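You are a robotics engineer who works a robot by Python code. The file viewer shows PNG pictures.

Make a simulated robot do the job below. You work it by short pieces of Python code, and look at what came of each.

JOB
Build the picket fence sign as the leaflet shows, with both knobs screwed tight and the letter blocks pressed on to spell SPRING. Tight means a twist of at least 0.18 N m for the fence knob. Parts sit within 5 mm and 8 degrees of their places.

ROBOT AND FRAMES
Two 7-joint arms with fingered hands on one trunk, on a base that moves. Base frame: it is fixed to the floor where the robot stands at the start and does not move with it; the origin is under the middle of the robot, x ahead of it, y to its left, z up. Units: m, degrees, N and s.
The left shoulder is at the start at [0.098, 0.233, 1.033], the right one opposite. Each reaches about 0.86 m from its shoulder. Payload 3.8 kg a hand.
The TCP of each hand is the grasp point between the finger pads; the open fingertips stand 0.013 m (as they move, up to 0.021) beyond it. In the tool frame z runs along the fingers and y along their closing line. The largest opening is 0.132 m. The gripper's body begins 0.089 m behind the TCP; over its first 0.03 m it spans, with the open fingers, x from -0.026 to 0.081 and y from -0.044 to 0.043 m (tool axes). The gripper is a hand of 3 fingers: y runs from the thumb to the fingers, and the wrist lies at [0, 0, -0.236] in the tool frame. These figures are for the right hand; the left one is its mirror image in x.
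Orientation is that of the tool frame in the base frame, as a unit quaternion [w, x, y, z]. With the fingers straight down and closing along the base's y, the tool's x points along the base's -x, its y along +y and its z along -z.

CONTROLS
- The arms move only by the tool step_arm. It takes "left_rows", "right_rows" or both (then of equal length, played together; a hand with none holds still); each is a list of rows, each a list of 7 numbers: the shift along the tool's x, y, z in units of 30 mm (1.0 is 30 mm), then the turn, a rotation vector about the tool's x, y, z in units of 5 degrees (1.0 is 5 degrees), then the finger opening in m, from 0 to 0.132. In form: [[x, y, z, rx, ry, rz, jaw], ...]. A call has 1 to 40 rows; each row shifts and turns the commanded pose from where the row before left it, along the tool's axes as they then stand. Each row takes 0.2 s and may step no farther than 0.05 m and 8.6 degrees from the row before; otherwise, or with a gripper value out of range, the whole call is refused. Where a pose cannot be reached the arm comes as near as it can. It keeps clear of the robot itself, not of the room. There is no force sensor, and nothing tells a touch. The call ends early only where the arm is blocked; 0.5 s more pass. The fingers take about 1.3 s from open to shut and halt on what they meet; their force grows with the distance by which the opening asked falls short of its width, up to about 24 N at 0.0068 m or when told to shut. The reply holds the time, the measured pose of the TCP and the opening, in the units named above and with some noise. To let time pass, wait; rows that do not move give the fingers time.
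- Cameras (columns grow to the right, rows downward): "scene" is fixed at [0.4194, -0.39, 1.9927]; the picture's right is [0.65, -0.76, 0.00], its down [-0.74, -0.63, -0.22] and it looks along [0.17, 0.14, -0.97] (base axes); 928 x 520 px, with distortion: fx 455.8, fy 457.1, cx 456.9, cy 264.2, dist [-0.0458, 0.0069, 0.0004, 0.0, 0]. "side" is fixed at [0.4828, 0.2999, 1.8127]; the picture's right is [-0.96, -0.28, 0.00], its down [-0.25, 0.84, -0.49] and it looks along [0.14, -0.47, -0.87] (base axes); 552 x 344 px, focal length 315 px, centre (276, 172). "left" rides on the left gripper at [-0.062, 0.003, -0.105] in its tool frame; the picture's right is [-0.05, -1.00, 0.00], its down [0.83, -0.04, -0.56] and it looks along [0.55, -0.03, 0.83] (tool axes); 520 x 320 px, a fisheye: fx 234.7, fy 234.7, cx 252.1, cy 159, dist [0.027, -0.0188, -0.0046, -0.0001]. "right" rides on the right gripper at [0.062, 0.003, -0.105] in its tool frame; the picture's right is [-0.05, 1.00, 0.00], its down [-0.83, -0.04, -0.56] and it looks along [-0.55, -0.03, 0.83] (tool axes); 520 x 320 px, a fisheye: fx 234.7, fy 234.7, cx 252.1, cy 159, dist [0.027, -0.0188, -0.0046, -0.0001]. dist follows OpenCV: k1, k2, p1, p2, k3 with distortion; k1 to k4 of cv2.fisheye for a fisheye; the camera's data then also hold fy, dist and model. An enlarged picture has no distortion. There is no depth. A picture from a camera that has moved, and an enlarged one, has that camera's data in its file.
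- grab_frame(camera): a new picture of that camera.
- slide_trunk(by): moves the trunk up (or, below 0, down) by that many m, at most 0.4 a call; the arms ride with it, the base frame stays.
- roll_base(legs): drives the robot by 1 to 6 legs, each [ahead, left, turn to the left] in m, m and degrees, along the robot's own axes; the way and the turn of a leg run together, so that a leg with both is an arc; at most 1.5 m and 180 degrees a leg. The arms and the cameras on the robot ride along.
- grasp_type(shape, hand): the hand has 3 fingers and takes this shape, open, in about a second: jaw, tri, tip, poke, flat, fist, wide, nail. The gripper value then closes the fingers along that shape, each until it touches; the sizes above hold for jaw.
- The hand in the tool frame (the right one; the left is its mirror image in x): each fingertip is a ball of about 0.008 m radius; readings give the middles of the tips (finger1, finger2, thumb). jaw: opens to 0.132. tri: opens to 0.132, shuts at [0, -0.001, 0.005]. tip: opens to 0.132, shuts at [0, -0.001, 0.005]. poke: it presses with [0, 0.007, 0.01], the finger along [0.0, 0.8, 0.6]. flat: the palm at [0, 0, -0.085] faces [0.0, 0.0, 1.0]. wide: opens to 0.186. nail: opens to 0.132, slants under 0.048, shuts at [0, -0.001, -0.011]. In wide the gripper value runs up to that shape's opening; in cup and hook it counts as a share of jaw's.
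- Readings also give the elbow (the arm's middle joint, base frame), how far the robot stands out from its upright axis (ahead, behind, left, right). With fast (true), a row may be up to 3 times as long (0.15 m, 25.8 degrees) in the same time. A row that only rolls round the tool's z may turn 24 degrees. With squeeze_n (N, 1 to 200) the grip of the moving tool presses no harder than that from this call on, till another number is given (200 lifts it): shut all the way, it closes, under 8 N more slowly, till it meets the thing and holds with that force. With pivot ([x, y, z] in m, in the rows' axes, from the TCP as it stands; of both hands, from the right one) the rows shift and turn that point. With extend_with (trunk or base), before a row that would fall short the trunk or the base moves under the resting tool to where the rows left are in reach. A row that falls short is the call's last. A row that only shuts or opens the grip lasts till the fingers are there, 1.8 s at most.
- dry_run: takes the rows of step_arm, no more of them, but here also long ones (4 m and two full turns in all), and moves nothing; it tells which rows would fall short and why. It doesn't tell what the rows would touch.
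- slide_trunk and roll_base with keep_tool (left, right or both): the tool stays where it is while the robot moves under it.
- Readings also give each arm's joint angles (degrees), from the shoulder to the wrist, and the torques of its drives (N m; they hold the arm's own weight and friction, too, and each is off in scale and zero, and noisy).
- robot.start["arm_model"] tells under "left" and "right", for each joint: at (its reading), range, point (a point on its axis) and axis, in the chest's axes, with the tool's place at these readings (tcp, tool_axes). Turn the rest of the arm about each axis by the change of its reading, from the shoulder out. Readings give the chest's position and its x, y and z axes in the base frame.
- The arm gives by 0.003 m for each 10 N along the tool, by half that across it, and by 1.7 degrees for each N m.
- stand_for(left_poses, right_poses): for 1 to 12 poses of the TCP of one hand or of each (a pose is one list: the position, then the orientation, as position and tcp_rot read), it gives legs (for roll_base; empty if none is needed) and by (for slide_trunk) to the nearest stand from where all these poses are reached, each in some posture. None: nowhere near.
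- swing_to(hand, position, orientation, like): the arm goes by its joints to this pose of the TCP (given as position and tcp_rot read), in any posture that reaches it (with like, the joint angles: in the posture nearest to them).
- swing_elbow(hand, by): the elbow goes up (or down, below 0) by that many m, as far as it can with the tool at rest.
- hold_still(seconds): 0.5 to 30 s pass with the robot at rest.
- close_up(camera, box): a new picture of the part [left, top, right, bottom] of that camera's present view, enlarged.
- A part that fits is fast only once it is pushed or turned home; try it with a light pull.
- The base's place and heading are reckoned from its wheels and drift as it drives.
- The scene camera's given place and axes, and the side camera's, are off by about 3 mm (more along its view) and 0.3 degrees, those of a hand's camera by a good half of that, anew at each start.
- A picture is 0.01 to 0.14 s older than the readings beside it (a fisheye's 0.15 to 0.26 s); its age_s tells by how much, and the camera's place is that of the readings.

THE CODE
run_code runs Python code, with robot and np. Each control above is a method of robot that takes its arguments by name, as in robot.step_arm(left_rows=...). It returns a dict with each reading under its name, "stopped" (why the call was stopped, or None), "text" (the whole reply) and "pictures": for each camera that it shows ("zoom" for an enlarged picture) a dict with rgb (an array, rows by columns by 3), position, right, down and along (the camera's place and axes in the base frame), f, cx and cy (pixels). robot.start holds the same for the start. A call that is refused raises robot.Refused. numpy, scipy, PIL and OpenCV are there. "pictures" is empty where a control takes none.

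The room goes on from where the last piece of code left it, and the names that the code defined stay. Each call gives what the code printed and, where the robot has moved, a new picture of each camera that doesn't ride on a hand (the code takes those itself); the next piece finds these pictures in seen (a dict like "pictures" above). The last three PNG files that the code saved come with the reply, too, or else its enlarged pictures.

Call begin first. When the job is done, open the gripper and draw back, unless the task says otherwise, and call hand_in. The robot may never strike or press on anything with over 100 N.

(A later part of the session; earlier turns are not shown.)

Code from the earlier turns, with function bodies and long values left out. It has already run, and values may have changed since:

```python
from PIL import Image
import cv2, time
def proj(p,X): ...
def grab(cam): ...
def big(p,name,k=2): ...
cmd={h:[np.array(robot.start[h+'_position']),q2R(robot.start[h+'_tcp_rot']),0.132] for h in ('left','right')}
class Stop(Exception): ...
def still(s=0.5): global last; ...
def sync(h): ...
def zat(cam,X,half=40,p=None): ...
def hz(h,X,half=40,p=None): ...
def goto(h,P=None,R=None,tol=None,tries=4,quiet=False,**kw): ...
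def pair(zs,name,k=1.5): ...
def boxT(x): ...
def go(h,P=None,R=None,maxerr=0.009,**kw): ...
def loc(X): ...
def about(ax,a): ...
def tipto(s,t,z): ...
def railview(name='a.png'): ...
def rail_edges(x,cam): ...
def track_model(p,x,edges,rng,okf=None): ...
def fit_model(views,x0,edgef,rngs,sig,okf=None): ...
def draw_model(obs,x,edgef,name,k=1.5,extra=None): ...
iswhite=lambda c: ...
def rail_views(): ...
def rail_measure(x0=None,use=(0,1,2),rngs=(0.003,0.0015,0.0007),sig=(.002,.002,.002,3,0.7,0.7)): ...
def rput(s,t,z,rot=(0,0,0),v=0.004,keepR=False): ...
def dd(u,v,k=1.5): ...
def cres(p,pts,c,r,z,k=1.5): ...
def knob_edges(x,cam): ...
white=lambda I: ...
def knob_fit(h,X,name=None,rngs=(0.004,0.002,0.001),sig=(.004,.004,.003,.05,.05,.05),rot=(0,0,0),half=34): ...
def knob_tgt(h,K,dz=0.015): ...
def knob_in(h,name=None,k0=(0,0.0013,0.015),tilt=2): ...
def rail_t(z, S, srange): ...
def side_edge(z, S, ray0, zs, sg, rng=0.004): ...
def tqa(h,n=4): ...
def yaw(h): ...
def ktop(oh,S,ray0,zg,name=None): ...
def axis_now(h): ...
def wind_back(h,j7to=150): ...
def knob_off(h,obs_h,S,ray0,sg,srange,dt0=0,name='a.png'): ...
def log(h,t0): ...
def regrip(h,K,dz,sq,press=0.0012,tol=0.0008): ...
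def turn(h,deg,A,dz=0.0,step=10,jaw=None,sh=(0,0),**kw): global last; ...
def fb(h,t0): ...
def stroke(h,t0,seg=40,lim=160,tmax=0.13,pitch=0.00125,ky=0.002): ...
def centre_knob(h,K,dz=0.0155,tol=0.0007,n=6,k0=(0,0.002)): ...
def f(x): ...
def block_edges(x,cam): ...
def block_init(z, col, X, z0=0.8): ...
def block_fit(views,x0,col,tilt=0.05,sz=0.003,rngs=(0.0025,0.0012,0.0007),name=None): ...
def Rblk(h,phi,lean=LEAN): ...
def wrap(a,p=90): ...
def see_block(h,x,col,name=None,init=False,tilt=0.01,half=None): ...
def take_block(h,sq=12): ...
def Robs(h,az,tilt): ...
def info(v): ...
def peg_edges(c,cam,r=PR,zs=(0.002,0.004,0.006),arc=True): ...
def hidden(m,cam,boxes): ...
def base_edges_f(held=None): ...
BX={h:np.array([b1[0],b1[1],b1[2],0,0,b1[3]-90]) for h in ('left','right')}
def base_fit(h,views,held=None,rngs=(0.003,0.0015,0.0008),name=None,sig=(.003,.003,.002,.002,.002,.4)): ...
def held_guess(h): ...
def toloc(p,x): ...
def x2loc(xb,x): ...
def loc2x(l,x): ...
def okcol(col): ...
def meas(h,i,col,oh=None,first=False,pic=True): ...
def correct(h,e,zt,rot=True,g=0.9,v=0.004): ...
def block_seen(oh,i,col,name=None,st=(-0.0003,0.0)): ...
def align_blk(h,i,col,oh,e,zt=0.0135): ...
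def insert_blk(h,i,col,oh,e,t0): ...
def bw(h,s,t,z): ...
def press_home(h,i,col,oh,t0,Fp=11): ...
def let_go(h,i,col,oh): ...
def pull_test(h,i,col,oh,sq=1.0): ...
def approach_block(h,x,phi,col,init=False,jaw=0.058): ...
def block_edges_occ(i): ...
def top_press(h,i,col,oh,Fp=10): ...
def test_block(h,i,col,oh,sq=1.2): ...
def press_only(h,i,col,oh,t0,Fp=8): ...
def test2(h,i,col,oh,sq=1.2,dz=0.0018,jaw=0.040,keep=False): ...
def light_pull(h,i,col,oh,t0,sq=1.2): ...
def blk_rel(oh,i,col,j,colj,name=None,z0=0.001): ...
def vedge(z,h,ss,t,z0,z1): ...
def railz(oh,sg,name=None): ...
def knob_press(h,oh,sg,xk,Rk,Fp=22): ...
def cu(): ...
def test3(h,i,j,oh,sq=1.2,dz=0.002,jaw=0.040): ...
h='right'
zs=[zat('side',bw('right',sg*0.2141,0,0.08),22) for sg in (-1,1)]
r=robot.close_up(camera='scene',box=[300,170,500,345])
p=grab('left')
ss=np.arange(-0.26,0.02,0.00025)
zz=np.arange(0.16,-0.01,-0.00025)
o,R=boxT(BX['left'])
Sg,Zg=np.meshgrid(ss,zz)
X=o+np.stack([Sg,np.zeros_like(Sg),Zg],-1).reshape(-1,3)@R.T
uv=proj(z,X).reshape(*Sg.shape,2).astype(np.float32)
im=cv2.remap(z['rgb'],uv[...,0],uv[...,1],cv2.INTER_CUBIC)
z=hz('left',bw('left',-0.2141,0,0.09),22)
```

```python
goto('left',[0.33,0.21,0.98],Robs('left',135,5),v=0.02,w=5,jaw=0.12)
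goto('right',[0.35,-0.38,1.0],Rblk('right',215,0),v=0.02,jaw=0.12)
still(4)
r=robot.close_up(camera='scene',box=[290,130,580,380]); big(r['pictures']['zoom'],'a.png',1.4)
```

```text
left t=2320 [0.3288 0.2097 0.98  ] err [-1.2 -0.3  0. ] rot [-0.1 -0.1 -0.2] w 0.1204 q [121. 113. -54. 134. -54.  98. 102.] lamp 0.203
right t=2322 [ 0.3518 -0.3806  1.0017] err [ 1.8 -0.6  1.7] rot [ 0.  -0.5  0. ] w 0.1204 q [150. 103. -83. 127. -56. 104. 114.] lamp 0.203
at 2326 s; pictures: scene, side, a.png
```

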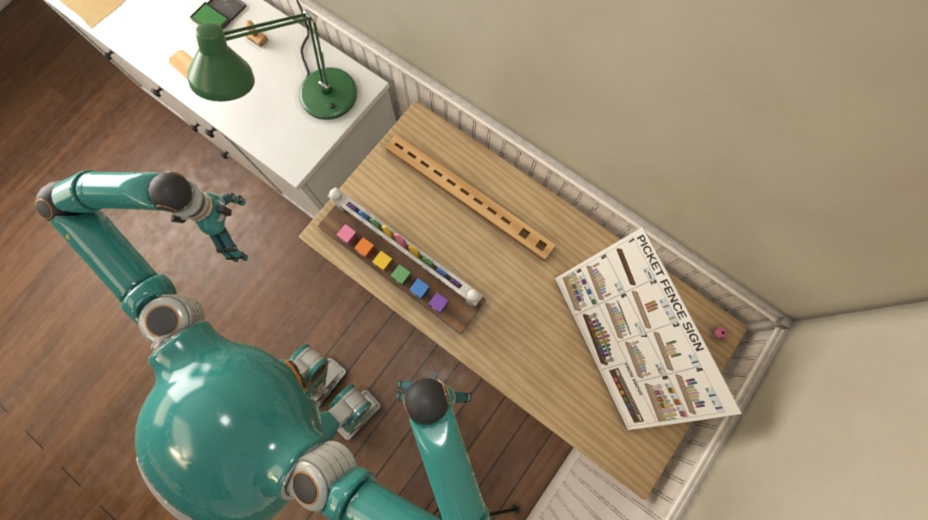

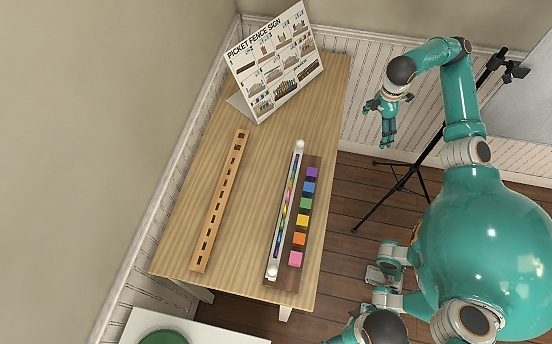

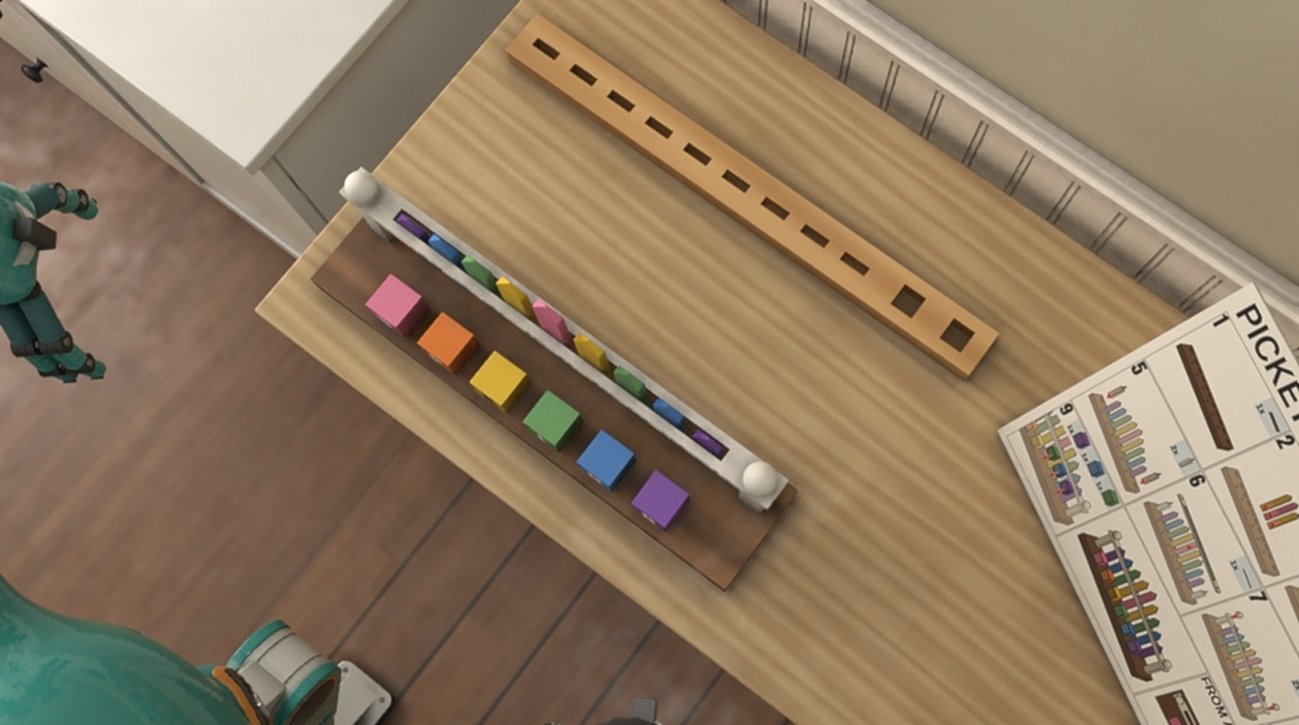

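Request:
hand_in()

```text
Handed in.
```

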